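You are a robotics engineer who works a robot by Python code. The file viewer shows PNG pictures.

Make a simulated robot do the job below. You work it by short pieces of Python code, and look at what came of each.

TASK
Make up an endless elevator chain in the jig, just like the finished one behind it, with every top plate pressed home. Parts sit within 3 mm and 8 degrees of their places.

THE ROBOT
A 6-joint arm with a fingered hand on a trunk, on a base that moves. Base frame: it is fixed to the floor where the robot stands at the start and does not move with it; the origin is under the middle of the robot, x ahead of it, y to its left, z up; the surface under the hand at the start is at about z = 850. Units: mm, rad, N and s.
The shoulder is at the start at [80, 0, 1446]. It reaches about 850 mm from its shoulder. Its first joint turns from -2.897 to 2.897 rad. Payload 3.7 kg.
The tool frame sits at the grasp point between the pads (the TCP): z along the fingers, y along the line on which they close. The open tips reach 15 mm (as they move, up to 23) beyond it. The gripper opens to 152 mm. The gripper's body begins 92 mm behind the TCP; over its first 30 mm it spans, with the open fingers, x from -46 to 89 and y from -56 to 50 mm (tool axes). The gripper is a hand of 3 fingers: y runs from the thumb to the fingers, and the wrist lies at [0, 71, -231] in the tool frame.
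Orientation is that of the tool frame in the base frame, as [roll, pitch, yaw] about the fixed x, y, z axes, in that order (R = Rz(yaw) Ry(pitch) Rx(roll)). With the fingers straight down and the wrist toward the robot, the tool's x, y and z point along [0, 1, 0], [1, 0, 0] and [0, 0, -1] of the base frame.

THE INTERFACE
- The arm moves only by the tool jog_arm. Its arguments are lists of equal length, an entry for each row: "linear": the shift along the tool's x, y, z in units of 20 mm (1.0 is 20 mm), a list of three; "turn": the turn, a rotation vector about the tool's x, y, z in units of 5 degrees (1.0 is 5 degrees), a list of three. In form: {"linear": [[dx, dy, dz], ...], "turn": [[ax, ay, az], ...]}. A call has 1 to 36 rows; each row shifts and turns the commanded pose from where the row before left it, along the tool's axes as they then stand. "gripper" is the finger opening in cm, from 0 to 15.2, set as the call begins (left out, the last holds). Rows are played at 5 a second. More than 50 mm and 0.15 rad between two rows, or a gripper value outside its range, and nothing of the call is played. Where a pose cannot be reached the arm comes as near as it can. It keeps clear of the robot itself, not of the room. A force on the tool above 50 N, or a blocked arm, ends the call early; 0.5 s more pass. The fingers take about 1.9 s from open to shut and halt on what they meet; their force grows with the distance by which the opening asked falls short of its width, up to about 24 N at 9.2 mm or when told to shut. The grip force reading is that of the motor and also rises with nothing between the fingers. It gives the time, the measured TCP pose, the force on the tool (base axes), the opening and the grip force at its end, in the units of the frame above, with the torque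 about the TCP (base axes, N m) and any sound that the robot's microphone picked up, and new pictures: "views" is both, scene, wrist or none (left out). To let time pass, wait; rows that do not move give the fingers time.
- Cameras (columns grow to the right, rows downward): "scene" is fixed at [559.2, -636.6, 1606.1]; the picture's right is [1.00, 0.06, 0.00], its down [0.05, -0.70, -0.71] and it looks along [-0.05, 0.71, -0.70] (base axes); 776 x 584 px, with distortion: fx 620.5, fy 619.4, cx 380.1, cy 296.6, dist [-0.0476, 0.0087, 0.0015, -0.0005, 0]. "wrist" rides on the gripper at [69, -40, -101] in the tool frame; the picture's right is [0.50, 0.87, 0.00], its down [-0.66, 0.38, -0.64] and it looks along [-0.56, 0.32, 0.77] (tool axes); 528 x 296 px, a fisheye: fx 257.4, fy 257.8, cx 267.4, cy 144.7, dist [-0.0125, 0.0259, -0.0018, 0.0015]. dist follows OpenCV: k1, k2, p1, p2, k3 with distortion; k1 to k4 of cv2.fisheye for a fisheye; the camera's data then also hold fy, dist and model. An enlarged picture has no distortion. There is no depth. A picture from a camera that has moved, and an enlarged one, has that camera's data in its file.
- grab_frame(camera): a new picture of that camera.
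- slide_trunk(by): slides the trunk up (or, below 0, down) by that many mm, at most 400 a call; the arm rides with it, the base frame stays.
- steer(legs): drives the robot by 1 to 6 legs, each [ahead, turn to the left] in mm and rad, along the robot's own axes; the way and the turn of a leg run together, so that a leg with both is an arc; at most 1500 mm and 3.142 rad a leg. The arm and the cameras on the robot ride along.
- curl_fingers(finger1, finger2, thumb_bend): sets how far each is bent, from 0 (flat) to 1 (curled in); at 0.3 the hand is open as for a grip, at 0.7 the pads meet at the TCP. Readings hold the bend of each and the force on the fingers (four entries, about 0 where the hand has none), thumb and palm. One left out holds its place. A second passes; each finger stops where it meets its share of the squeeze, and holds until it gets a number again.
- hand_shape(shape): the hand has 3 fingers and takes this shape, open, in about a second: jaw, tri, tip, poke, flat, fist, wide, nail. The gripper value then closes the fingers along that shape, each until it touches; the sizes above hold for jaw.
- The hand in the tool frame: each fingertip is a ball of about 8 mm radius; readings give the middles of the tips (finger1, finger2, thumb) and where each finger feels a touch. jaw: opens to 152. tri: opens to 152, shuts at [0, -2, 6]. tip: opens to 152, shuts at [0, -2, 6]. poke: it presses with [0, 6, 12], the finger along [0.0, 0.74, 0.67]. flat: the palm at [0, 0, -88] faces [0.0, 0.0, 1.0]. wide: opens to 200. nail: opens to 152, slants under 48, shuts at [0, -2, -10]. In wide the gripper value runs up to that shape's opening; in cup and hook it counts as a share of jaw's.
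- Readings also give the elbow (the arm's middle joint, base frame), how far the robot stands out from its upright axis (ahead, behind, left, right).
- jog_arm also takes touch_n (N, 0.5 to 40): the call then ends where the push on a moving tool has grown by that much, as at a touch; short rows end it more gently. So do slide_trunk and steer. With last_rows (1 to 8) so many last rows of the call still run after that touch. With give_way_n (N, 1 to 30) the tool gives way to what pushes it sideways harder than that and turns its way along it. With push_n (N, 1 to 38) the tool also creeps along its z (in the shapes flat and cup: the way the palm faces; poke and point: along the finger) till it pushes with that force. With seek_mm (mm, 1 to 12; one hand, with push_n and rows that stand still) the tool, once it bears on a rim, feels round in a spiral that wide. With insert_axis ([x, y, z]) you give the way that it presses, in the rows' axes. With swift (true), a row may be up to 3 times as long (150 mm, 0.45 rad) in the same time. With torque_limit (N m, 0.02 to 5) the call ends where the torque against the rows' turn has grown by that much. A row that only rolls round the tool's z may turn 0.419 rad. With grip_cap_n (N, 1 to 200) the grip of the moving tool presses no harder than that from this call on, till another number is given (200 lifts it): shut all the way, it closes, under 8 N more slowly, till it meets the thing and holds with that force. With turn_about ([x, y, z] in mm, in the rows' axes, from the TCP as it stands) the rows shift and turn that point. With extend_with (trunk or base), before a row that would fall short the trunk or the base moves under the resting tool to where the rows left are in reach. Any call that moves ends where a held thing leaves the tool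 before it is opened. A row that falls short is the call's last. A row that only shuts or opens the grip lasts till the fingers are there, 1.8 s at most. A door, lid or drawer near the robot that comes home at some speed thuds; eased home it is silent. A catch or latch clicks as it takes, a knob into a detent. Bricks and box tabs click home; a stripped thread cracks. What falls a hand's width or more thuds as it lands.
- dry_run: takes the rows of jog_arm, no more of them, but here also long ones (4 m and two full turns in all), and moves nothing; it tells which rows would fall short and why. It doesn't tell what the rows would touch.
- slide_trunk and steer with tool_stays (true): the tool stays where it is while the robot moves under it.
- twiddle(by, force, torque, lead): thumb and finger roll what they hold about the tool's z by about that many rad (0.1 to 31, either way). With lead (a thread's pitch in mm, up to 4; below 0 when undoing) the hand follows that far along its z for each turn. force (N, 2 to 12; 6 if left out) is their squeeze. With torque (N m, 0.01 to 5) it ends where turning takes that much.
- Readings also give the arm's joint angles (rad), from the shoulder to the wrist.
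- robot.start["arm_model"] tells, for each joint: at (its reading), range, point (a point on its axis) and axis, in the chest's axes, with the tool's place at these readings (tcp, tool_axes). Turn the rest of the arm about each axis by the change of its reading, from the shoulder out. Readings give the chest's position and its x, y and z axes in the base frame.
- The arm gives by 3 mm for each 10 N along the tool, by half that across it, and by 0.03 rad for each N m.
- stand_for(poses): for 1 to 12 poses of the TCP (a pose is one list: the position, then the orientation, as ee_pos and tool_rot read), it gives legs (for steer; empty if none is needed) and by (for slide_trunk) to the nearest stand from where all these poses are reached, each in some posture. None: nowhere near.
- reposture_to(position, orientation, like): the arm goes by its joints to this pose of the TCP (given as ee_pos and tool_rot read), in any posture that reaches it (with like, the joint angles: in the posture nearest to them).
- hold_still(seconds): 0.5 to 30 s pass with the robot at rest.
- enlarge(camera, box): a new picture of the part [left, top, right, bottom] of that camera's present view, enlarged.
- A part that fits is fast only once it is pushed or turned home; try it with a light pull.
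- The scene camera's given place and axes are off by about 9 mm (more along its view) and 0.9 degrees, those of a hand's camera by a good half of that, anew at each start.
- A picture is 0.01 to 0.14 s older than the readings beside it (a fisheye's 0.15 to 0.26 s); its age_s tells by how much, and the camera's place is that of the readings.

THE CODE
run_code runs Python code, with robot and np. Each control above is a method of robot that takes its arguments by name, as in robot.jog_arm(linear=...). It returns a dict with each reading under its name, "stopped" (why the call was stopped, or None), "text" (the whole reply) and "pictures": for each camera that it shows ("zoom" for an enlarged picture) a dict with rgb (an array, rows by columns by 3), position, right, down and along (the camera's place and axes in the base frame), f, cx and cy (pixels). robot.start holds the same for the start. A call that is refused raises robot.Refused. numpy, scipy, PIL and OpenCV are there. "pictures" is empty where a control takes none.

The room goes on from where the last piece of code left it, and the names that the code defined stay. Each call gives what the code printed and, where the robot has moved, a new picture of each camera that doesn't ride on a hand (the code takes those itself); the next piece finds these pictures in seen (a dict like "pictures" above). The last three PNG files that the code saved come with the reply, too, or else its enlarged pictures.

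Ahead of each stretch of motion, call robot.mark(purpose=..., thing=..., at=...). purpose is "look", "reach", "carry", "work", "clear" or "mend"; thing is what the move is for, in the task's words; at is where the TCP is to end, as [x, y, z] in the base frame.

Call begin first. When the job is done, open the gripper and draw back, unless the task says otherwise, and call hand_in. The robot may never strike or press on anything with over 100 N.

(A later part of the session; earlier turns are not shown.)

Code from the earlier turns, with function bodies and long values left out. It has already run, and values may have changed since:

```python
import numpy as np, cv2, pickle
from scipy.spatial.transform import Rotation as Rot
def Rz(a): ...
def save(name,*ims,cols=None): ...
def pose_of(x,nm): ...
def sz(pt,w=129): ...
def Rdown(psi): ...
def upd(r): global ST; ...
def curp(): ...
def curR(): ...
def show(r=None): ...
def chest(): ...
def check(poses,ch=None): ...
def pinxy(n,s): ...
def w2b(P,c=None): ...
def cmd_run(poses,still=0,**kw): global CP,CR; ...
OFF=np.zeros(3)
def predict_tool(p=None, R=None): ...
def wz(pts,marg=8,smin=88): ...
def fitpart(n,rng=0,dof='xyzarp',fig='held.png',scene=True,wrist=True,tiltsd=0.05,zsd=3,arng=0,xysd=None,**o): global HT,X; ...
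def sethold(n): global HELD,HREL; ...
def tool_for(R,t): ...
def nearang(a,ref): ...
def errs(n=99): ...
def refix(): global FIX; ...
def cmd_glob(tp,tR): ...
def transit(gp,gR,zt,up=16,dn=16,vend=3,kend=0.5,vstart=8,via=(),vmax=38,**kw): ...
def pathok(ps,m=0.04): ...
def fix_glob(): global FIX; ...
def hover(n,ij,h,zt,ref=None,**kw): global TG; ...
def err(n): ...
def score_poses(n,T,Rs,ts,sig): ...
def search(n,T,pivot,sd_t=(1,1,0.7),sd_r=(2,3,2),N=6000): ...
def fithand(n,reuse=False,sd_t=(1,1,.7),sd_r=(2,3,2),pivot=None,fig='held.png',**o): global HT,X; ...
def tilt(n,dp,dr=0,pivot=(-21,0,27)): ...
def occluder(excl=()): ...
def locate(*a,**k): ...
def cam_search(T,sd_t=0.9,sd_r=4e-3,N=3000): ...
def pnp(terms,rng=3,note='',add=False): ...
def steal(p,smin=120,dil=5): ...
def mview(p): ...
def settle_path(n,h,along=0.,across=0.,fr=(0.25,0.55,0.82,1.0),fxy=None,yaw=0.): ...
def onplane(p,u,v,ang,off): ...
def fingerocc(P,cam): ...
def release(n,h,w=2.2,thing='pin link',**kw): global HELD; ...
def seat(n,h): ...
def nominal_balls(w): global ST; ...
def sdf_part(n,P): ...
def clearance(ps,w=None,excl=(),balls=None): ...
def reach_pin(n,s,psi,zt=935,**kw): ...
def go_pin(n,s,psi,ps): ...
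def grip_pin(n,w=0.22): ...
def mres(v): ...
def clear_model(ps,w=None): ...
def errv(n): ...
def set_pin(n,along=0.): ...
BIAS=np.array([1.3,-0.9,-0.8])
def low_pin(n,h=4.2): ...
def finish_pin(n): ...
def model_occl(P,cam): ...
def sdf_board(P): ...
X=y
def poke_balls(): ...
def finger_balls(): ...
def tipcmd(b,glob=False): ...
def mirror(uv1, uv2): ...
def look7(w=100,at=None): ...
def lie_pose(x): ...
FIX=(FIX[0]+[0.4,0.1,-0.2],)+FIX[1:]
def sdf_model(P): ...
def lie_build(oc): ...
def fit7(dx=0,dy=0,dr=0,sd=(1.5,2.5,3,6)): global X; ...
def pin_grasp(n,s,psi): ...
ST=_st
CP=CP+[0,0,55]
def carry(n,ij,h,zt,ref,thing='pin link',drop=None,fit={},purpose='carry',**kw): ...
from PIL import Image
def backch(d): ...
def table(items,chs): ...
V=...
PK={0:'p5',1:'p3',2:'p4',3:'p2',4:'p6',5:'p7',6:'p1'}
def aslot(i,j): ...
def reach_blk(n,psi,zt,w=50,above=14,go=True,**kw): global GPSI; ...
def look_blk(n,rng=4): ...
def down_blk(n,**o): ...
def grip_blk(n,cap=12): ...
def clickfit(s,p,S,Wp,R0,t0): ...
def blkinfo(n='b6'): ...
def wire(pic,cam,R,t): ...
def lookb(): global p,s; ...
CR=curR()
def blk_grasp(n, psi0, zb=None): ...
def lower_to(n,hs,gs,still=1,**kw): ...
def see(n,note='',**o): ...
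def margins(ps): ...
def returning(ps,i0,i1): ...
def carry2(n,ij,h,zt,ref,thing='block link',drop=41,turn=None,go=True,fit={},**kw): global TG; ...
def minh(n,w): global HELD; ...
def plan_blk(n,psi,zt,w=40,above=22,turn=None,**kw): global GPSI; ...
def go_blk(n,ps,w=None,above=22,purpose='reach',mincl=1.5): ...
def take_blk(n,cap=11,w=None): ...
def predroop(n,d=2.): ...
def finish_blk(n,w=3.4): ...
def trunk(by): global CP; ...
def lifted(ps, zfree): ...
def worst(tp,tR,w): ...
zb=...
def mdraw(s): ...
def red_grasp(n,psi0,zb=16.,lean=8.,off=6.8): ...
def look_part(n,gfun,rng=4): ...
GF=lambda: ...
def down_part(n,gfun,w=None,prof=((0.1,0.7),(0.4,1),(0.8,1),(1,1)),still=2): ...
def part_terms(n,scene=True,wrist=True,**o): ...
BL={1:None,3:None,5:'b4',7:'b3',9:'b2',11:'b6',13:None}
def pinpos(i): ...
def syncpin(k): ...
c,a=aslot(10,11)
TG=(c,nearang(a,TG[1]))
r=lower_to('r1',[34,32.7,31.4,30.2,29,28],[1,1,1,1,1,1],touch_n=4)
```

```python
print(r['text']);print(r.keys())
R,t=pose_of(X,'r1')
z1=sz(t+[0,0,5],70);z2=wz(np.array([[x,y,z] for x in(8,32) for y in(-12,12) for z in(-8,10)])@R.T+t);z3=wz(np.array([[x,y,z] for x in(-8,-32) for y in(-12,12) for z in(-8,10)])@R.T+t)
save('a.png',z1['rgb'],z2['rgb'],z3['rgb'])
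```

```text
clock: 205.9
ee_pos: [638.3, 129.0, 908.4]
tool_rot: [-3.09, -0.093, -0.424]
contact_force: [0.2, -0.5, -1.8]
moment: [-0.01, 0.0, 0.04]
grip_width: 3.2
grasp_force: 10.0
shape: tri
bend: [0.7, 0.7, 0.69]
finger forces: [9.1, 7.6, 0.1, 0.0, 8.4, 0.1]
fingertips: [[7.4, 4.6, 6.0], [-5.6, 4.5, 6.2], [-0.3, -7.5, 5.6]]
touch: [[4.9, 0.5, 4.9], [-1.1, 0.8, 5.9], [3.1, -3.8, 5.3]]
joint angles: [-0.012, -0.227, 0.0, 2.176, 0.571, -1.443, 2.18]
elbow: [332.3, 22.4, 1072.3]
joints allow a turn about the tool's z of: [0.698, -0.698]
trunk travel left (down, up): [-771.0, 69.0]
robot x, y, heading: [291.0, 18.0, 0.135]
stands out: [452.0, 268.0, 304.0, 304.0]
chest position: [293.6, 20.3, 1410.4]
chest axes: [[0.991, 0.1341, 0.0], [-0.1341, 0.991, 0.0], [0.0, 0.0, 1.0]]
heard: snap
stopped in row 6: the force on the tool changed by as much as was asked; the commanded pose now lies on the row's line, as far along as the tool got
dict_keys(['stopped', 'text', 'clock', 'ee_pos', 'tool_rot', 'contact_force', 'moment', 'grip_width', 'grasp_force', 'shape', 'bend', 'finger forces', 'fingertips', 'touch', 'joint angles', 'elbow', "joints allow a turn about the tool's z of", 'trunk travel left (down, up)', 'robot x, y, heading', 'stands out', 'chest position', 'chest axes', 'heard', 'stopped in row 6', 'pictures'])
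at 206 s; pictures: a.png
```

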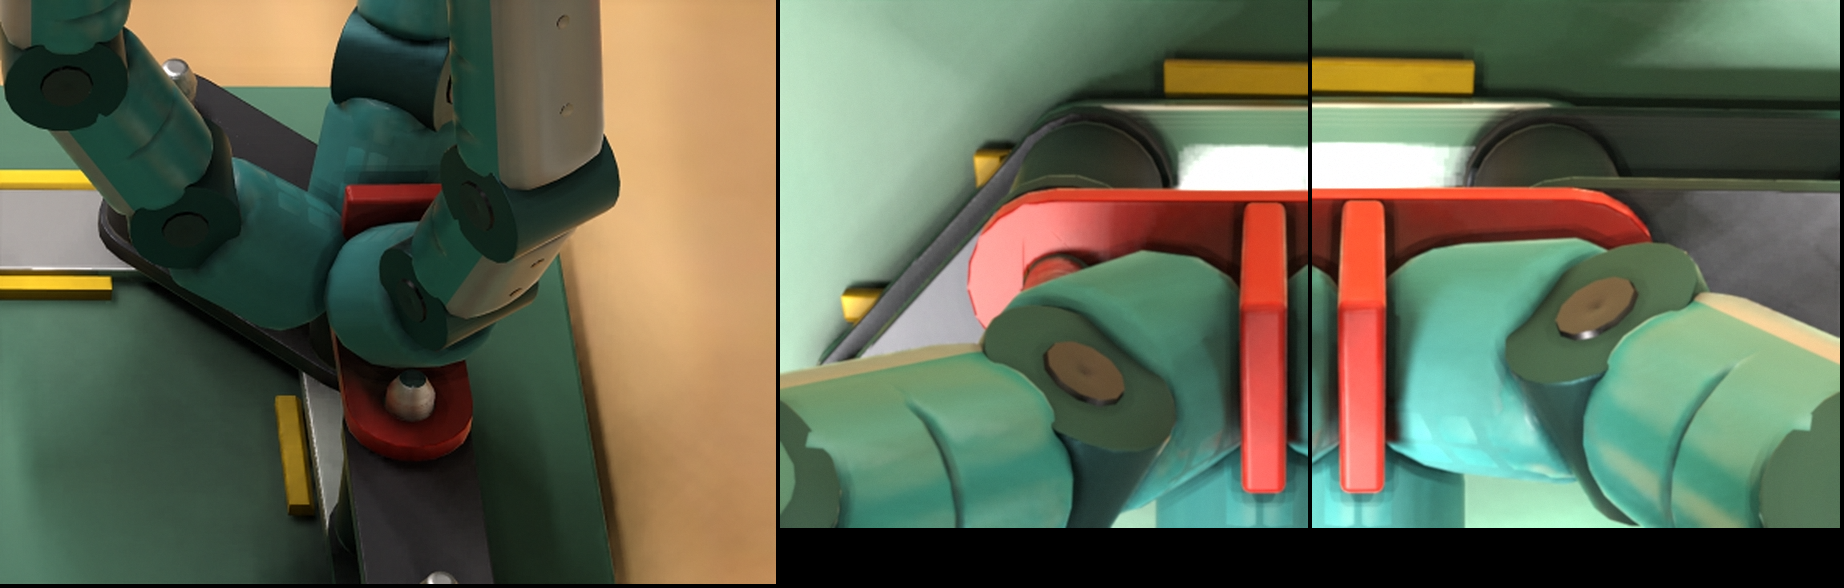

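View /workdir/runs/start0/a.png

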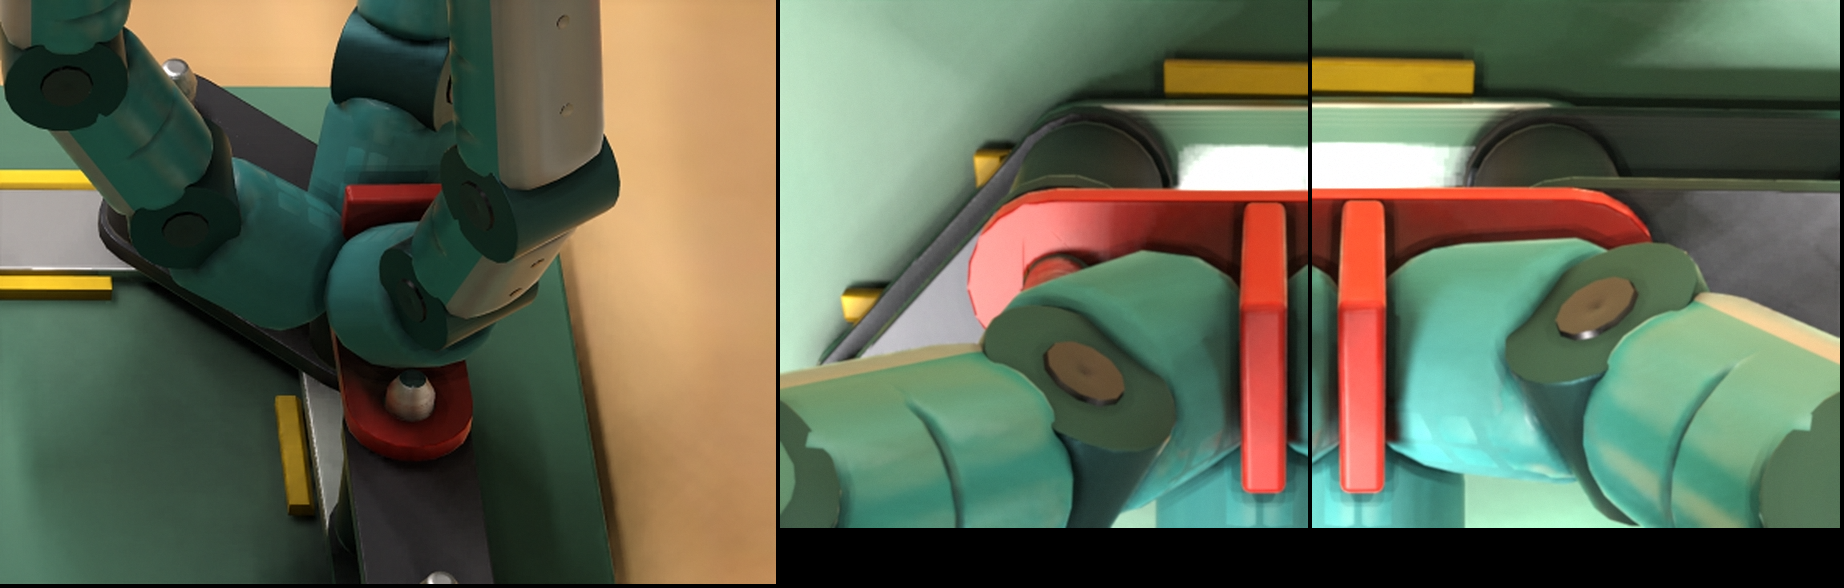

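```python
def heard(r): print('  heard:',r.get('heard'),'| F',r['contact_force'],'mean',r.get('mean force'))
robot.mark(purpose='work',thing='red top plate',at=(CP-[0,0,3]).tolist())
r=cmd_run([(CP-[0,0,d],CR) for d in(1.5,3,4.2)],still=2);heard(r);see('r1')
```

```text
t207.4 pos [638.4, 129.3, 907.0] rot [-176.99   -5.16  -24.29] F [-0.5, -1.2, 6.8] M [-0.01, -0.05, -0.02] w 3.0 gf 9.7 ff [9.8, 7.9, 0.0, 0.0, 9.6, 0.0] stop None
   reading-cmd [0.1 0.3 2.8]
  heard: None | F [-0.5, -1.2, 6.8] mean [-0.74, -0.4, 6.44]
  fit n 918 inl 0.76 med 0.48 [0.64, 0.83, 0.09, 0.53, 0.16, 0.41, 0.9, 0.45, 0.27, 0.16, 0.38, 0.56, 0.88, 0.55, 1.66, 0.85, 1.0, 0.4, 0.53, 0.63, 0.49, 0.35, 0.46, 0.11, 0.39, None, 0.92, 0.23, 0.18]
  tool in W [649.33 127.13 905.29] [-176.87   -5.4   -25.24] vs predicted [0.03 0.05 3.06] [ 2.69  0.37 -1.33]
  fit n 126 inl 0.83 med 0.39 [0.39, 0.32, 0.4, 0.38]
  r1 moved [ 0.12 -0.09  1.07] dyaw 0.04 | pos [657.59 127.47 885.77] yaw 94.91 roll -0.80 pitch 0.52 sd [0.04 0.05 0.07 0.08 0.14 0.14]
  in tool: centre [ 5.46 -2.73 20.3 ] axis -120.0 up [ 0.08 -0.06 -1.  ]
  err along 0.24 across -0.20 yaw 0.19 height 29.77 roll -0.80 pitch 0.52
at 207 s; pictures: scene
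```

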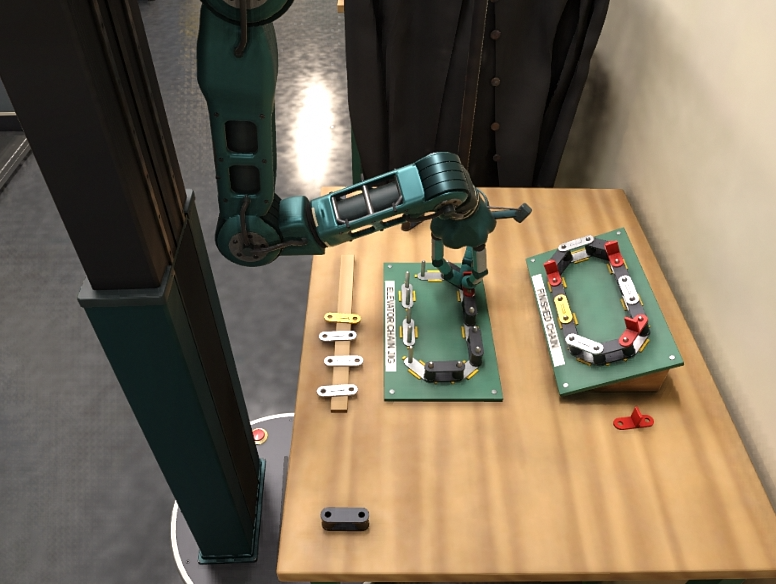

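```python
zA=sz(t+[0,0,5],70)['rgb']
robot.mark(purpose='work',thing='red top plate',at=(CP+[0,0,6.5]).tolist())
r=cmd_run([(CP+[0,0,d],CR) for d in(3,5.5,6.5)],still=3);heard(r);see('r1')
zB=sz(t+[0,0,5],70)['rgb'];save('a.png',zA[200:584,200:600],zB[200:584,200:600])
Image.open('a.png').resize((1600,768),Image.BICUBIC).save('a.png')
```

```text
t209.1 pos [638.4, 127.6, 910.8] rot [-177.1    -5.21  -24.29] F [0.6, -0.2, -2.4] M [-0.02, 0.01, 0.01] w 2.9 gf 10.0 ff [8.9, 6.3, 0.1, 0.0, 8.7, 0.0] stop None
   reading-cmd [ 0.1 -1.4  0.1]
  heard: None | F [0.6, -0.2, -2.4] mean [0.17, -0.03, -3.11]
  fit n 862 inl 0.74 med 0.42 [0.99, 1.02, 0.94, 0.8, 0.29, 0.52, 0.95, 0.74, 0.26, 0.18, 1.33, 0.54, 0.82, 0.56, 0.37, 0.93, 0.89, 0.36, 0.57, 0.41, 0.27, 0.5, 0.23, 0.21, 0.46, 0.88, 0.21, 0.2]
  tool in W [649.09 127.07 908.42] [-176.94   -5.19  -25.11] vs predicted [-0.24 -0.06 -3.43] [0.37 3.76 2.02]
  fit n 129 inl 0.88 med 0.27 [0.25, 0.28, 0.24, 0.31]
  r1 moved [-0.02 -0.03 -1.29] dyaw -0.15 | pos [657.25 127.41 887.58] yaw 94.87 roll 0.19 pitch 0.19 sd [0.02 0.03 0.04 0.05 0.08 0.08]
  in tool: centre [ 5.34 -2.62 21.57] axis -119.9 up [ 0.09 -0.06 -0.99]
  err along 0.20 across 0.15 yaw 0.15 height 31.58 roll 0.19 pitch 0.19
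at 209 s; pictures: scene, a.png
```

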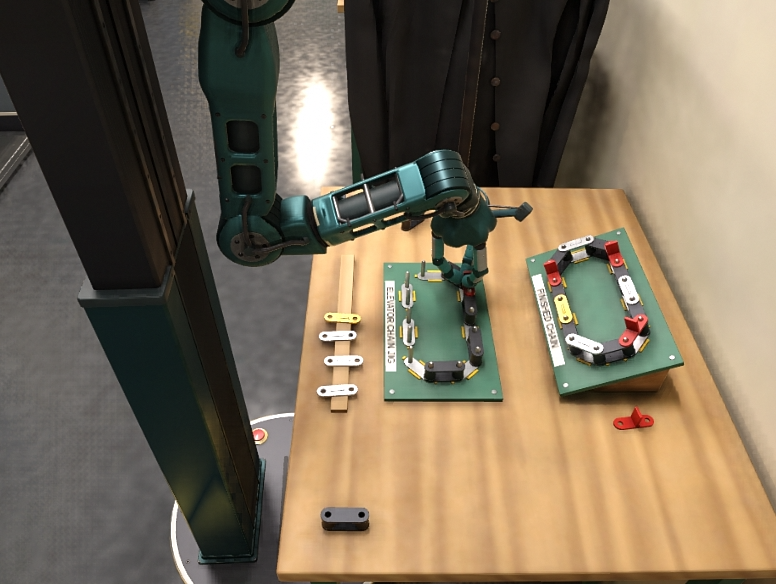

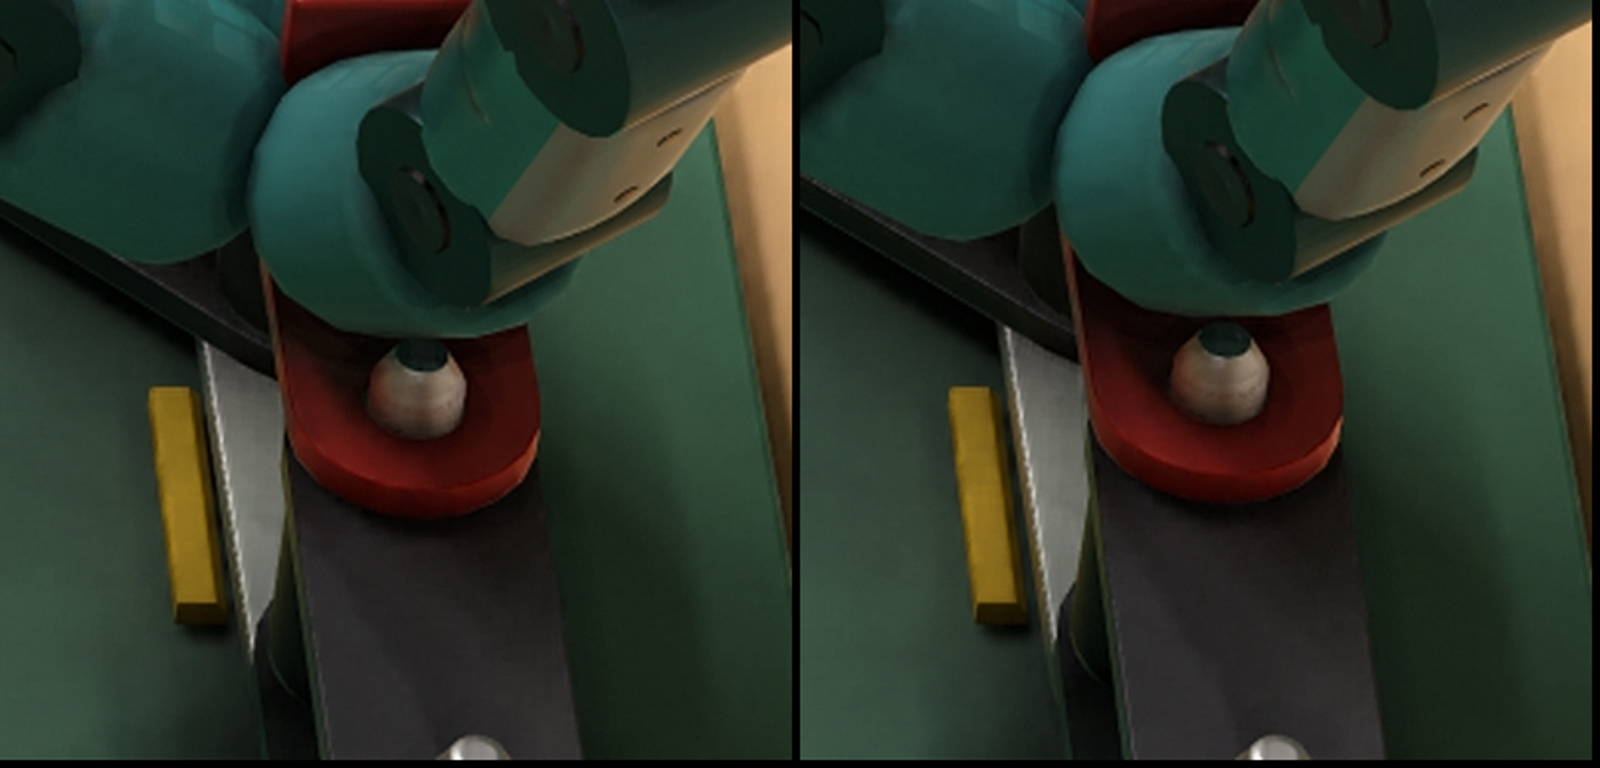

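View /workdir/runs/start0/a.png

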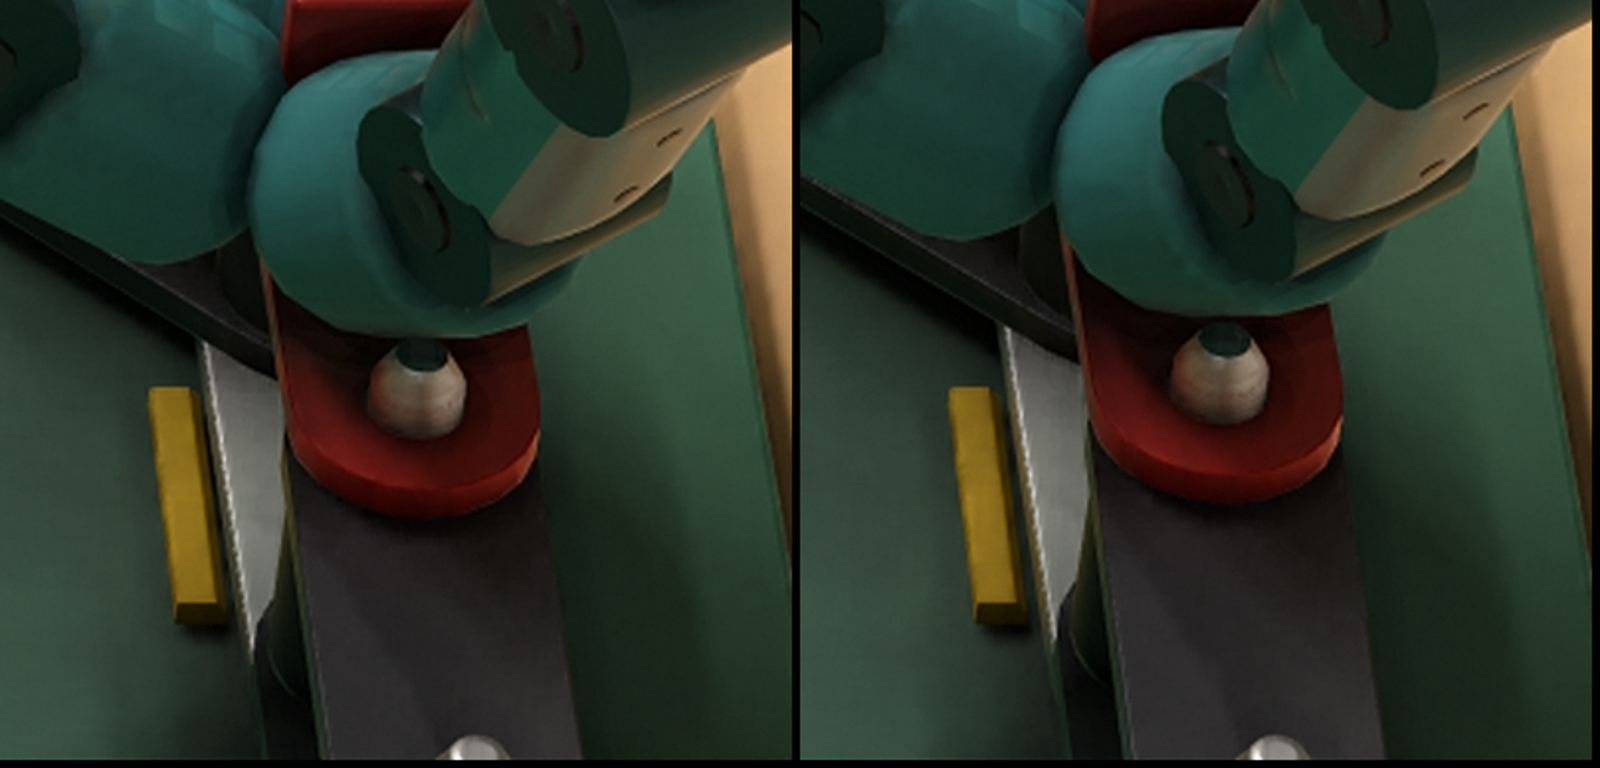

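```python
r=cmd_run([(CP-[0,0,d],CR) for d in(1.6,3.0)],still=0);heard(r)
HP=29.6
release('r1',HP,w=1.8,thing='red top plate');seat('r1',HP)
GF=lambda:red_grasp('r2',-49,lean=7)
tp,tR,sf=GF();gp,gR=cmd_glob(tp+[0,0,23],tR)
for via in ([(690,-60,934),(800,-135,925),(868,-132,915)],):
    ps=lifted(transit(gp,gR,912,up=24,dn=4,vend=4,via=[(CP[0],CP[1],936)]+via),925);print(np.round([np.r_[p,np.degrees(Rot.from_matrix(R).as_euler('xyz'))] for p,R in ps]));cl=clearance(ps);cm=clear_model(ps)
print(check([cmd_glob(tp,tR)]))
```

```text
t210.0 pos [638.2, 128.1, 908.4] rot [-177.1    -5.27  -24.35] F [-0.4, -1.4, 0.9] M [0.0, -0.01, 0.01] w 3.0 gf 9.7 ff [9.1, 6.5, 0.1, 0.0, 8.9, 0.0] stop None
   reading-cmd [-0.1 -0.9  0.7]
  heard: None | F [-0.4, -1.4, 0.9] mean None
t211.3 pos [638.1, 128.1, 908.8] rot [-177.1    -5.27  -24.35] F [0.0, -0.2, 0.8] M [0.01, -0.03, 0.01] w 16.9 gf 0.0 ff [0.1, 0.0, 0.1, 0.0, 0.8, 0.0] stop None
   reading-cmd [-0.2 -0.9  1.1]
  fit n 934 inl 0.76 med 0.43 [0.3, 0.91, 0.29, 0.54, 0.22, 0.47, 0.77, 0.51, 0.27, 0.18, 0.99, 0.55, 0.64, 1.6, 0.51, 0.85, 1.12, 0.28, 0.35, 0.51, 0.4, 0.42, 0.46, 0.17, 0.51, 0.82, 0.24, 0.14]
  tool in W [649.31 127.01 906.5 ] [-177.     -5.26  -25.18] vs predicted [ 0.22 -0.06  1.11] [-1.35 -0.58 -1.18]
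  fit n 144 inl 0.86 med 0.33 [0.32, 0.33, 0.48, 0.24]
  r1 moved [ 0.45 -0.12  0.93] dyaw -0.04 | pos [657.87 127.1  886.53] yaw 94.68 roll -0.39 pitch -0.31 sd [0.03 0.05 0.05 0.07 0.13 0.13]
  err along -0.15 across -0.44 yaw -0.04 height 30.53 roll -0.39 pitch -0.31
 path: rows 17 margins [2.17 0.93 0.32 2.07 0.18 0.78] elbow x 40 maxdq 0.22
[[ 638.  129.  914. -177.   -5.  -24.]
 [ 639.  125.  929. -177.   -5.  -24.]
 [ 646.   99.  935. -177.   -5.  -25.]
 [ 656.   64.  935. -177.   -4.  -27.]
 [ 666.   29.  935. -177.   -3.  -29.]
 [ 675.   -6.  935. -176.   -2.  -31.]
 [ 689.  -39.  934. -176.   -1.  -34.]
 [ 711.  -69.  932. -176.    1.  -36.]
 [ 738.  -93.  930. -176.    2.  -39.]
 [ 768. -112.  928. -176.    3.  -41.]
 [ 801. -128.  924. -176.    4.  -43.]
 [ 836. -133.  920. -176.    5.  -45.]
 [ 867. -127.  915. -176.    6.  -47.]
 [ 881. -113.  912. -176.    6.  -47.]
 [ 885. -107.  905. -176.    6.  -48.]
 [ 885. -107.  898. -176.    6.  -48.]
 [ 885. -107.  894. -176.    6.  -48.]]
 clearance: [('p7', (-0.4, 1, 'hand')), ('r1', (1.3, 2, 'hand')), ('b2', (7.7, 1, 'hand')), ('r2', (7.8, 17, 'hand'))]
 model clearance 6 at row 16
rows 1 margins [2.3  1.38 0.5  2.07 0.81 1.24] elbow x 305 maxdq 0.00
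at 211 s; pictures: scene
```

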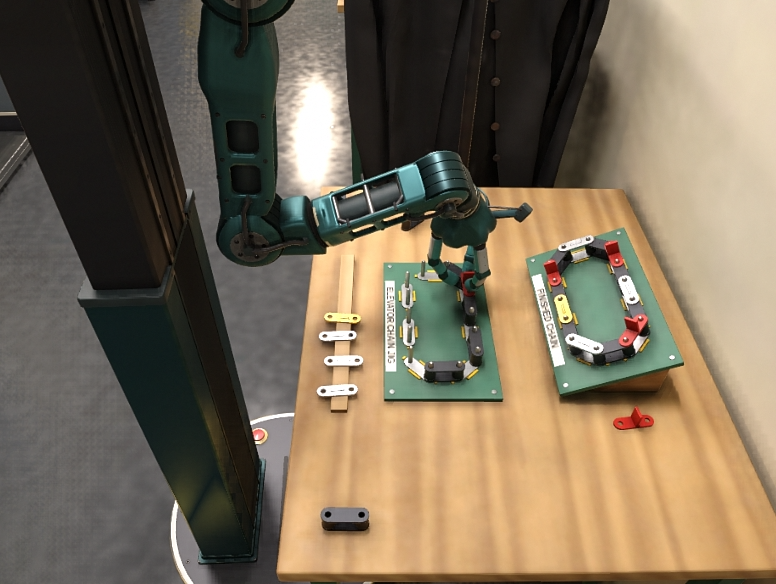

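```python
GF=lambda:red_grasp('r2',-49,lean=7,zb=18.5)
tp,tR,sf=GF();gp,gR=cmd_glob(tp+[0,0,20],tR)
ps=lifted(transit(gp,gR,912,up=24,dn=4,vend=4,via=[(CP[0],CP[1],938),(700,-55,932),(800,-130,924),(868,-130,915)]),931);cl=clearance(ps);cm=clear_model(ps);pathok(ps);assert cm>4
robot.mark(purpose='reach',thing='red top plate',at=(gp-[0,0,20]).tolist())
r=cmd_run(ps,still=4);assert not r['stopped']
fix_glob();look_part('r2',GF)
```

```text
path: rows 16 margins [2.19 0.93 0.32 2.08 0.2  0.78] elbow x 40 maxdq 0.23
 clearance: [('p7', (-0.2, 1, 'hand')), ('r1', (1.1, 2, 'hand')), ('r2', (7.4, 16, 'hand')), ('b2', (7.9, 1, 'hand'))]
 model clearance 6 at row 15
t215.4 pos [885.1, -108.2, 894.0] rot [-176.64    6.3   -47.78] F [0.6, 0.0, 0.4] M [0.0, 0.01, 0.04] w 18.1 gf 0.0 ff [0.0, 0.1, 0.0, 0.0, 0.0, 0.1] stop None
   reading-cmd [-0.05 -1.09  0.53]
  fit n 168 inl 0.83 med 0.30 [0.31, 0.29]
  tool in W [ 895.1  -114.54  890.08] [-176.57    6.39  -48.51] vs predicted [-2.02  0.08 -1.33] [ 3.37  4.87 -0.66]
  fit n 245 inl 0.91 med 0.31 [0.31, 0.47, 0.18, 0.39]
  r2 moved [-0.02 -0.01 -0.03] dyaw 0.10 | pos [ 895.47 -107.43  847.71] yaw 11.46 roll -0.08 pitch 0.14 sd [0.02 0.02 0.03 0.06 0.11 0.06]
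  to go [  2.01  -0.08 -18.67] [-0.19 -0.28  0.14]
at 215 s; pictures: scene
```

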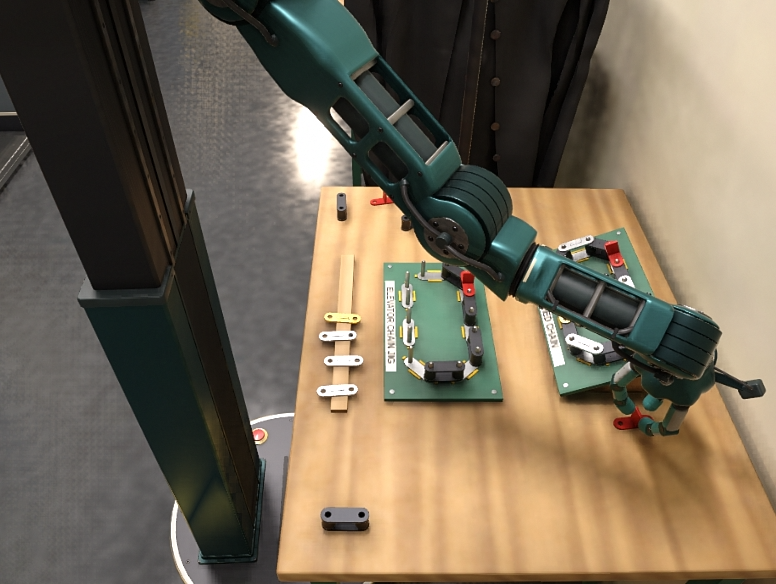

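```python
down_part('r2',GF,None,prof=((0.15,0.8),(0.5,1),(0.85,1),(1,1)),still=1)
r=cmd_run([],still=3,gripper=0.05,grip_cap_n=10);print('  tips',r['fingertips'],r.get('touch'))
locate('r2 gripped',excl=['r2']);fithand('r2',pivot=(0,0,18),sd_t=(1,1,.6),sd_r=(2,1.5,2));sethold('r2')
za=sz(np.array([640,120,885.]),110);zb=sz(np.array([620,-15,880.]),130);save('a.png',za['rgb'],zb['rgb'])
```

```text
clearance: [('r2', (1.3, 4, 'hand'))]
 model clearance 5 at row 0
t216.5 pos [887.8, -108.4, 873.2] rot [-176.47    6.25  -47.33] F [0.9, -1.2, 0.4] M [0.0, 0.01, -0.01] w 18.1 gf 0.0 ff [0.1, 0.0, 0.1, 0.0, 0.0, 0.0] stop None
   reading-cmd [ 0.67 -1.25 -1.79]
  fit n 171 inl 0.80 med 0.28 [0.31, 0.26]
  tool in W [ 896.52 -114.76  873.39] [-176.87    6.54  -48.22] vs predicted [-0.59 -0.13  1.98] [ 1.92 10.51  3.08]
  off [ 0.59  0.13 -1.98]
t217.7 pos [888.2, -108.7, 873.1] rot [-176.47    6.25  -47.33] F [0.0, 0.5, 0.3] M [-0.01, 0.01, 0.02] w 3.1 gf 9.7 ff [8.3, 7.4, 0.1, 0.1, 7.6, 0.1] stop None
   reading-cmd [ 1.07 -1.55 -1.89]
  tips [[6.7, 4.3, 6.0], [-7.5, 4.5, 6.3], [-0.1, -8.3, 6.7]] [[2.8, 1.3, 5.8], [-4.2, -0.8, 5.8], [-3.4, -3.7, 6.1]]
Traceback (most recent call last):
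  File "code162", line 3, in <module>
    locate('r2 gripped',excl=['r2']);fithand('r2',pivot=(0,0,18),sd_t=(1,1,.6),sd_r=(2,1.5,2));sethold('r2')
    ~~~~~~^^^^^^^^^^^^^^^^^^^^^^^^^^
  File "code42", line 20, in locate
    out=_locate(*a,**k)
ValueError: zero-size array to reduction operation maximum which has no identity
at 218 s; pictures: scene, 1055_zoom.png, 1056_zoom.png
```

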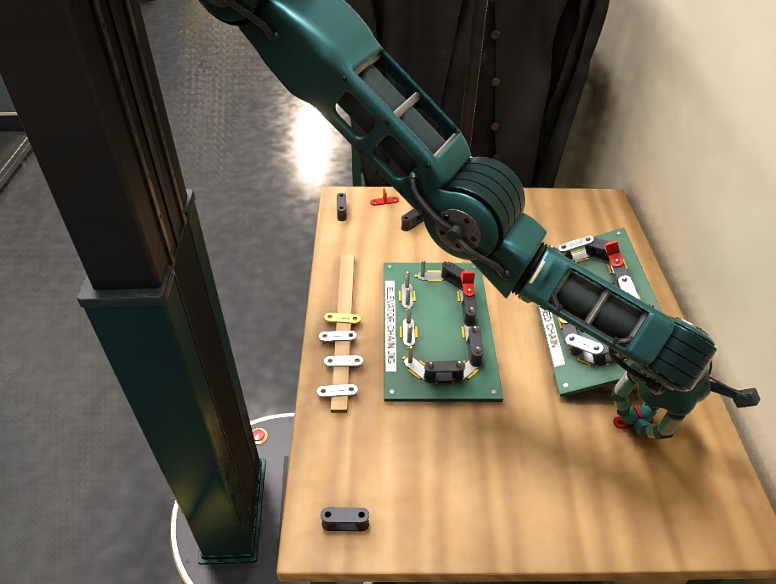

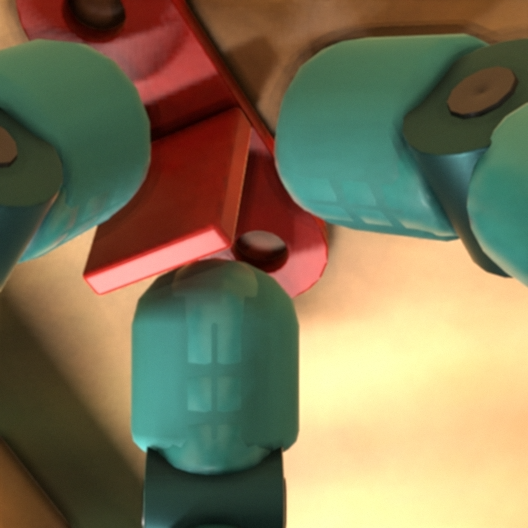

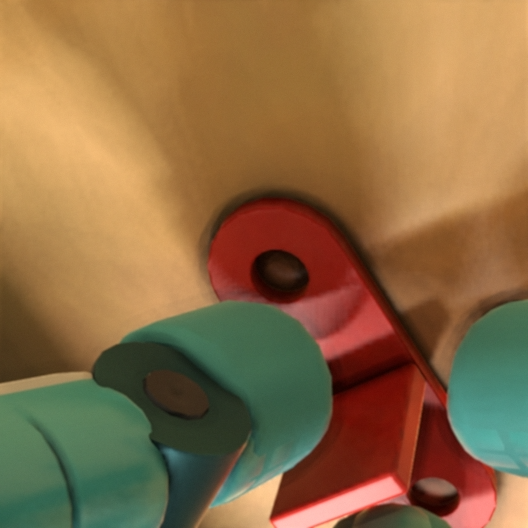

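```python
fithand('r2',pivot=(0,0,18),sd_t=(1,1,1.2),sd_r=(2,1.5,2));sethold('r2')
import re
def marg(poses,cc):
    s_=check(poses,cc)
    if 'OUT' in s_: return -1,None
    m=np.array(re.search(r'\[(.*?)\]',s_).group(1).split(),float);return m.min(),int(m.argmin())+1,int(re.search(r'elbow x (-?\d+)',s_).group(1))
def at_slot(ij,psi,z,shift=0.,sd=0.):
    c,a=aslot(*ij);return cmd_glob(np.r_[c+shift*np.array([np.cos(np.radians(sd)),np.sin(np.radians(sd))]),X['jz']+z],Rdown(np.radians(psi)))
def at_part(n,psi,z,shift=0.,sd=0.):
    return cmd_glob(np.r_[np.array([X[n+'x'],X[n+'y']])+shift*np.array([np.cos(np.radians(sd)),np.sin(np.radians(sd))]),X['tz']+z],Rdown(np.radians(psi)))
c,a=aslot(6,7);k3=[cmd_glob(*tool_for(Rz(a),np.r_[c,X['jz']+z])) for z in(29,46)]
J={'K3':k3,'b1':[cmd_glob(*blk_grasp('b1',-87)[:2])],'34':[at_slot((3,4),4,z,21,94) for z in(44,66)],'b5':[cmd_glob(*blk_grasp('b5',6)[:2])],'12':[at_slot((1,2),4,z,21,94) for z in(44,66)],
'b7':[cmd_glob(*blk_grasp('b7',19)[:2])],'130':[at_slot((13,0),19,z,21,229) for z in(21,66)],'r3a':[at_part('r3',46,22)],'K0a':[at_slot((0,1),-56,z) for z in(50,70)],'r3b':[at_part('r3',76,22)],'K0b':[at_slot((0,1),-26,z) for z in(50,70)],
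'y1+29':[at_part('y1',29,z,26,180) for z in(17,40)],'y1-91':[at_part('y1',-91,z,26,180) for z in(17,40)],'y1-31':[at_part('y1',-31,z,26,0) for z in(17,40)],'K1-56':[at_slot((2,3),-56,z,26,94) for z in(42,58)],'K1+4':[at_slot((2,3),4,z,26,-86) for z in(42,58)],
't3-82':[at_part('t3',-82,z,26,188) for z in(17,40)],'K4+4':[at_slot((8,9),4,z,26,-86) for z in(42,58)],'t2-25':[at_part('t2',-25,z,26,5) for z in(17,40)],'K2-72':[at_slot((4,5),-72,z,26,-42) for z in(42,58)],'t1-23':[at_part('t1',-23,z,26,7) for z in(17,40)],'K6-26':[at_slot((12,13),-26,z,26,4) for z in(42,58)]}
c0=chest();hd=c0[1];u_=np.array([np.cos(hd),np.sin(hd),0]);print(c0)
CF=[(d,z) for d in(150,185,220) for z in(1410,1440,1470)]
print(' '*7,' '.join('%10s'%(c_,) for c_ in CF))
for k,ps_ in J.items():
    o=[marg(ps_,(np.r_[(c0[0]-d*u_)[:2],z],hd)) for d,z in CF];print('%-7s'%k,' '.join('%11s'%('OUT' if m[1] is None else '%.2f/%d/%d'%m) for m in o))
```

```text
fit n 153 inl 0.88 med 0.33 [0.37, 0.27, 0.32, 0.37]
  r2 moved [-0.95  0.97  1.82] dyaw 0.59 | pos [ 894.53 -106.46  849.53] yaw 12.04 roll 1.25 pitch 0.80 sd [0.04 0.03 0.04 0.08 0.1  0.1 ]
  in tool: centre [-4.74 -2.69 24.75] axis -60.4 up [-0.09 -0.06 -0.99]
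(array([ 294.5,   19.4, 1409.5]), np.float64(0.13450088620949574))
        (150, 1410) (150, 1440) (150, 1470) (185, 1410) (185, 1440) (185, 1470) (220, 1410) (220, 1440) (220, 1470)
K3       0.14/5/243  0.22/5/242  0.30/5/243  0.22/5/274  0.30/5/274  0.39/5/278  0.32/5/307  0.41/5/311         OUT
b1       0.61/5/129  0.71/5/129  0.80/5/130  0.68/5/145  0.77/5/146  0.87/5/148  0.74/5/164  0.84/5/165  0.92/6/169
34      -0.06/5/158  0.02/5/154  0.11/5/153 -0.01/5/189  0.07/5/186  0.15/5/185  0.04/5/220  0.12/5/218  0.21/5/218
b5       0.57/6/135  0.63/6/134  0.69/6/136  0.65/6/155  0.71/6/155  0.78/6/158  0.73/6/178  0.79/6/179  0.86/6/183
12       0.09/5/151  0.17/5/146  0.26/5/144  0.12/5/184  0.20/5/180  0.29/5/179  0.16/5/217  0.24/5/214  0.33/5/214
b7       0.50/5/208  0.59/5/210  0.69/5/215  0.53/5/239  0.62/5/243  0.73/5/251  0.58/5/273  0.69/5/280  0.51/3/298
130      0.02/5/166  0.10/5/164  0.18/5/164  0.05/5/200  0.13/5/199  0.21/5/199  0.09/5/234  0.17/5/235  0.25/5/234
r3a      0.42/5/233  0.52/5/237  0.65/5/247  0.47/5/263  0.59/5/273         OUT  0.48/3/303         OUT         OUT
K0a       0.17/6/97   0.20/6/91   0.23/6/88  0.19/6/131  0.21/6/125  0.24/6/122  0.20/6/164  0.23/6/158  0.26/6/156
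r3b      0.21/5/262  0.37/5/274         OUT         OUT         OUT         OUT         OUT         OUT         OUT
K0b      0.41/5/119  0.50/5/113  0.60/5/110  0.43/5/153  0.52/5/147  0.61/5/145  0.46/5/186  0.55/5/181  0.64/5/180
y1+29    -0.19/5/45  -0.10/5/44  -0.01/5/44  -0.17/5/79  -0.09/5/78   0.00/5/78 -0.16/5/113 -0.07/5/112  0.02/5/112
y1-91    0.26/3/-50  0.30/6/-50  0.34/6/-48  0.20/6/-17  0.23/6/-18  0.26/6/-17   0.16/6/17   0.19/6/16   0.21/6/16
y1-31     0.42/3/26   0.52/3/25   0.64/3/25   0.47/5/60   0.57/5/59   0.66/5/59   0.48/5/95   0.58/5/93   0.67/5/93
K1-56     0.37/6/91   0.41/6/85   0.45/6/83  0.36/6/125  0.40/6/120  0.45/6/118  0.37/6/158  0.41/6/154  0.45/6/153
K1+4    -0.04/5/159  0.04/5/155  0.12/5/154  0.00/5/190  0.08/5/186  0.17/5/186  0.06/5/221  0.14/5/219  0.22/5/219
t3-82     0.34/3/20   0.45/3/20   0.56/3/20   0.40/3/32   0.50/3/31   0.62/3/31   0.47/3/51   0.51/6/50   0.56/6/50
K4+4     0.10/5/249  0.19/5/249  0.28/5/250  0.18/5/282  0.27/5/283  0.37/5/288  0.28/5/317  0.39/5/322         OUT
t2-25     0.18/5/69   0.26/5/68   0.35/5/68   0.22/5/95   0.31/5/94   0.39/5/94  0.26/5/124  0.35/5/122  0.44/5/123
K2-72    0.42/6/131  0.46/6/126  0.51/6/124  0.40/6/160  0.44/6/156  0.48/6/155  0.38/6/190  0.42/6/187  0.46/6/187
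t1-23     0.27/5/41   0.36/5/39   0.45/5/40   0.30/5/71   0.39/5/70   0.48/5/70  0.33/5/103  0.41/5/102  0.50/5/102
K6-26    0.56/5/193  0.66/5/190  0.75/5/189  0.60/5/226  0.69/5/224  0.79/5/224  0.65/5/259  0.75/5/259  0.85/5/261
at 218 s; pictures: none, as the robot has not moved
```

```python
ps=[(CP+d,CR) for d in np.array([[0,-0.5,4],[0,-4,12],[0,-9,18],[0,-11,20]])];print(clear_model(ps))
robot.mark(purpose='carry',thing='red top plate',at=k3[0][0].tolist())
r=cmd_run(ps);assert not r['stopped']
trunk(31)
p_before=curp();R_before=curR();b0=np.array(ST['robot x, y, heading'])
upd(robot.steer(legs=[[-220,0]]));show(ST);print(ST['robot x, y, heading'],ST['chest position'],ST['fingertips'],ST['finger forces'])
print(curp()-p_before,np.degrees(Rot.from_matrix(curR()@R_before.T).as_rotvec()))
```

```text
model clearance 10 at row 0
9.992663684776403
t218.8 pos [885.7, -119.5, 892.9] rot [-176.47    6.13  -47.33] F [-0.2, 0.3, 0.7] M [0.01, 0.01, -0.04] w 3.4 gf 10.2 ff [8.4, 7.6, 0.0, 0.0, 7.8, 0.1] stop None
   reading-cmd [-1.43 -1.35 -2.09]
t219.9 pos [885.1, -120.1, 924.1] rot [-176.47    6.25  -47.33] F [-0.5, -0.7, 0.4] M [0.01, 0.0, -0.05] w 2.6 gf 9.6 ff [7.8, 8.5, 0.0, 0.0, 8.3, 0.0] stop None
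   reading-cmd [-2.03 -1.95 -1.89]
t222.2 pos [666.6, -149.3, 925.2] rot [-176.47    6.13  -47.33] F [0.7, 0.8, -0.8] M [-0.02, -0.01, 0.0] w 3.2 gf 9.9 ff [8.0, 8.2, 0.0, 0.0, 8.1, 0.0] stop None
[77.7, -13.0, 0.136] [73.9, -9.6, 1439.5] [[6.7, 4.3, 6.0], [-6.8, 4.3, 6.0], [-0.1, -8.3, 6.7]] [8.0, 8.2, 0.0, 0.0, 8.1, 0.0]
[-218.5  -29.2    1.1] [-0.08 -0.08  0.  ]
at 222 s; pictures: scene
```

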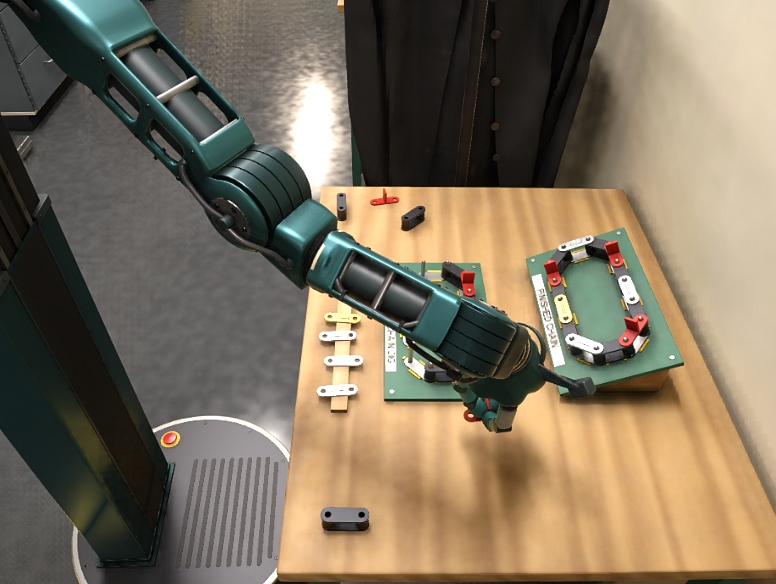

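```python
CP=CP+(curp()-p_before);fix_glob();locate('after drive',rng=6,add=False);fithand('r2',sd_t=(1,1,1),sd_r=(2,2,1.5));sethold('r2')
gp_,gR_=cmd_glob(FIX[0],FIX[1]);print('global map error',CP-gp_,np.degrees(Rot.from_matrix(CR@gR_.T).as_rotvec()))
for n in('b4','b3'): fitpart(n,dof='xya',fig=n+'.png')
syncpin(3);print(aslot(6,7),np.linalg.norm(pinpos(6)-pinpos(7)))
ps=carry2('r2',(6,7),44,930,46,thing='red top plate',drop=14,up=4,go=False)
print(np.round([p for p,R in ps]))
```

```text
fit n 178 inl 0.75 med 0.42 [0.14, 1.08, 0.88, 0.66, 0.28, 0.41, 0.92, 0.19, 1.2, 0.21]
  tool in W [ 670.37 -150.66  920.3 ] [-175.86    6.04  -48.01] vs predicted [-7.41  1.28 -4.96] [10.43 -3.5   4.21]
  fit n 109 inl 0.86 med 0.28 [0.3, 0.24, 1.28, 0.21]
  r2 moved [-0.28  0.86  0.92] dyaw -0.16 | pos [ 668.53 -141.39  897.36] yaw 11.99 roll 3.19 pitch -0.65 sd [0.04 0.03 0.06 0.07 0.13 0.09]
  in tool: centre [-5.66 -3.11 23.95] axis -60.2 up [-0.06 -0.03 -1.  ]
global map error [ 7.36 -1.16  4.9 ] [-0.6   0.19 -0.24]
  fit n 53 inl 0.91 med 0.23 [0.21, 0.26]
  b4 moved [-0.02  0.06  0.  ] dyaw 0.02 | pos [618.63 -51.01 858.95] yaw 6.34 roll 0.00 pitch 0.00 sd [0.04 0.04 0.17]
  fit n 15 inl 0.67 med 0.17 [0.08, 0.22]
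  b3 moved [-0.36 -0.3   0.  ] dyaw 0.35 | pos [666.41   1.14 858.95] yaw -85.28 roll 0.00 pitch 0.00 sd [0.03 0.09 0.15]
(array([653.75, -34.18]), np.float64(0.7904791481602949)) 40.87774211407555
 goal [649.   -36.64 925.35] [-178.      3.64  -14.03]
 path: rows 9 margins [2.29 1.41 0.68 2.1  0.42 1.16] elbow x 297 maxdq 0.06
 clearance: [('p2', (8.8, 7, 'load')), ('b4', (14.9, 8, 'load')), ('b3', (14.9, 8, 'load')), ('p4', (30.0, 8, 'load'))]
 model clearance 92 at row 8
[[ 668. -142.  929.]
 [ 665. -128.  930.]
 [ 662. -111.  930.]
 [ 659.  -93.  930.]
 [ 656.  -74.  930.]
 [ 653.  -58.  930.]
 [ 650.  -45.  928.]
 [ 649.  -39.  927.]
 [ 649.  -37.  925.]]
at 222 s; pictures: b4.png, b3.png
```

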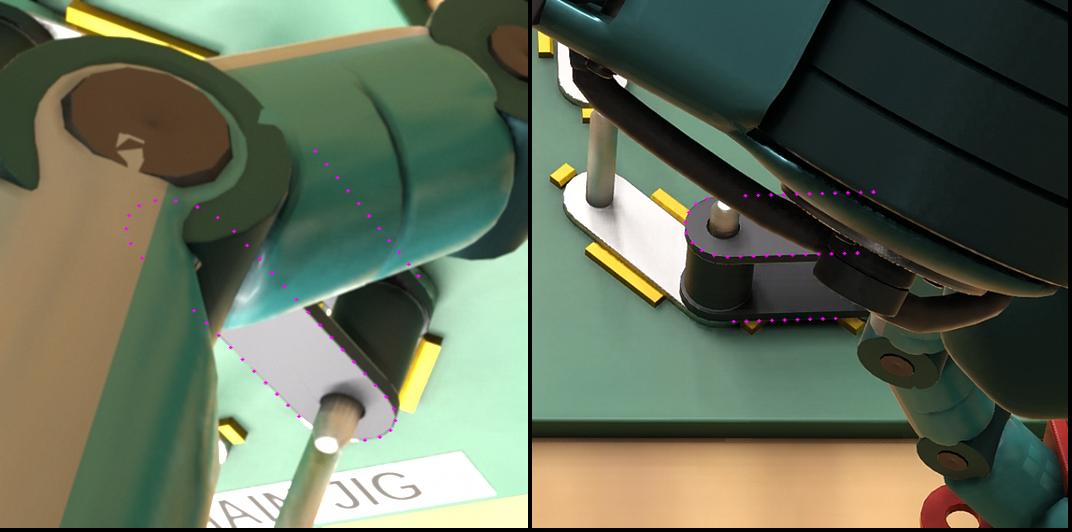

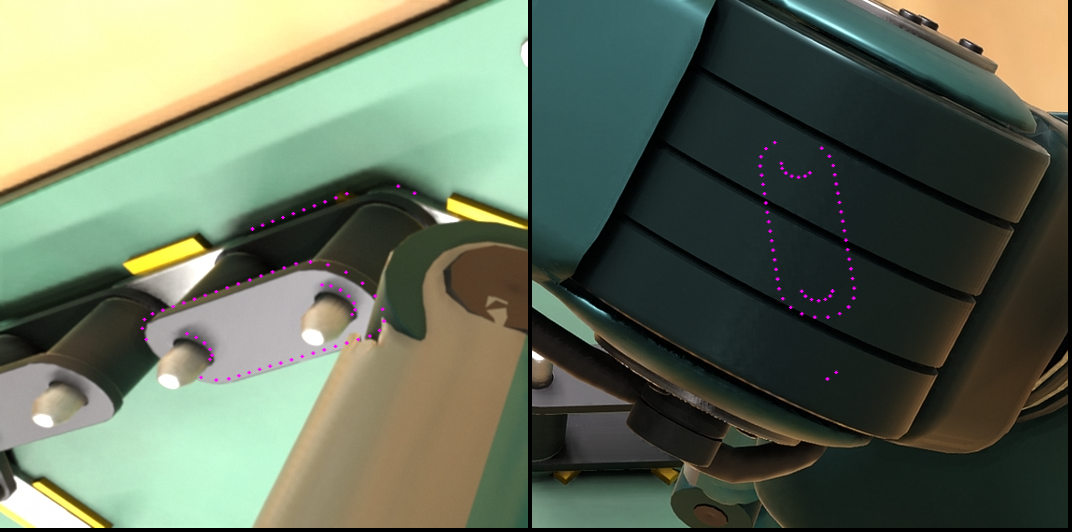

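```python
X['b3x'],X['b3y'],X['b3a']=666.77,1.44,np.radians(-85.62);syncpin(3)
D=[((639.72,-49.77,877.94),(632.0,-47.8,879.9)),((700.18,-225.81,866.68),(694.8,-222.3,869.7)),((649.31,127.01,906.5),(638.1,128.1,908.8)),((667.07,-20.1,879.97),(657.5,-19.1,882.5)),((663.26,65.46,900.51),(653.8,67.1,903.0)),((655.39,147.34,875.59),(643.7,147.5,878.4)),((673.33,318.,865.14),(658.4,316.8,866.7)),((814.3,-158.52,867.04),(806.3,-153.4,869.3))]
dl=np.array([w2b(np.array(a))-b for a,b in D]);print(np.round(dl,1),dl.mean(0),OFF,BIAS)
DLT=dl.mean(0)
def resync():
    global CP,CR
    CP=curp()+DLT-BIAS;CR=curR();fix_glob()
resync();print(predict_tool()[0])
locate('after drive',rng=3,add=False,maxd=330,fig='loc.png');fithand('r2',sd_t=(1,1,1),sd_r=(2,2,1.5));sethold('r2')
```

```text
[[-1.3  0.1 -0.4]
 [-1.6  1.3 -1.4]
 [-0.5 -0.7 -0.9]
 [-0.2  1.2 -1. ]
 [-1.5 -0.4 -1.1]
 [-0.4  0.2 -1.1]
 [ 0.1  0.1  0.3]
 [-1.2  0.7 -0.7]] [-0.84  0.32 -0.78] [0. 0. 0.] [ 1.3 -0.9 -0.8]
[ 673.56 -152.62  923.36]
  fit n 1021 inl 0.87 med 0.42 [0.31, 1.55, 0.33, 0.84, 0.16, 0.48, 0.07, 0.54, 0.28, 0.42, None, None, 0.51, 0.27, 0.45, 0.31, 0.45, 0.3, 0.28, 0.31, 1.26, 0.27, 0.25, 0.11, 0.26, 0.64, 0.72, 0.22, 0.35, 0.54, 0.58, None]
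  tool in W [ 673.4  -152.65  923.21] [-176.4     5.87  -48.11] vs predicted [-0.16 -0.03 -0.16] [-2.01 -3.38  1.3 ]
  fit n 146 inl 0.86 med 0.45 [0.3, 0.37, 0.63, 0.41]
  r2 moved [ 0.33 -0.55  0.8 ] dyaw 0.86 | pos [ 671.79 -144.12  901.  ] yaw 12.80 roll 1.36 pitch 0.53 sd [0.06 0.06 0.08 0.14 0.2  0.16]
  in tool: centre [-5.11 -3.05 23.08] axis -61.0 up [-0.08 -0.06 -1.  ]
at 222 s; pictures: loc.png
```

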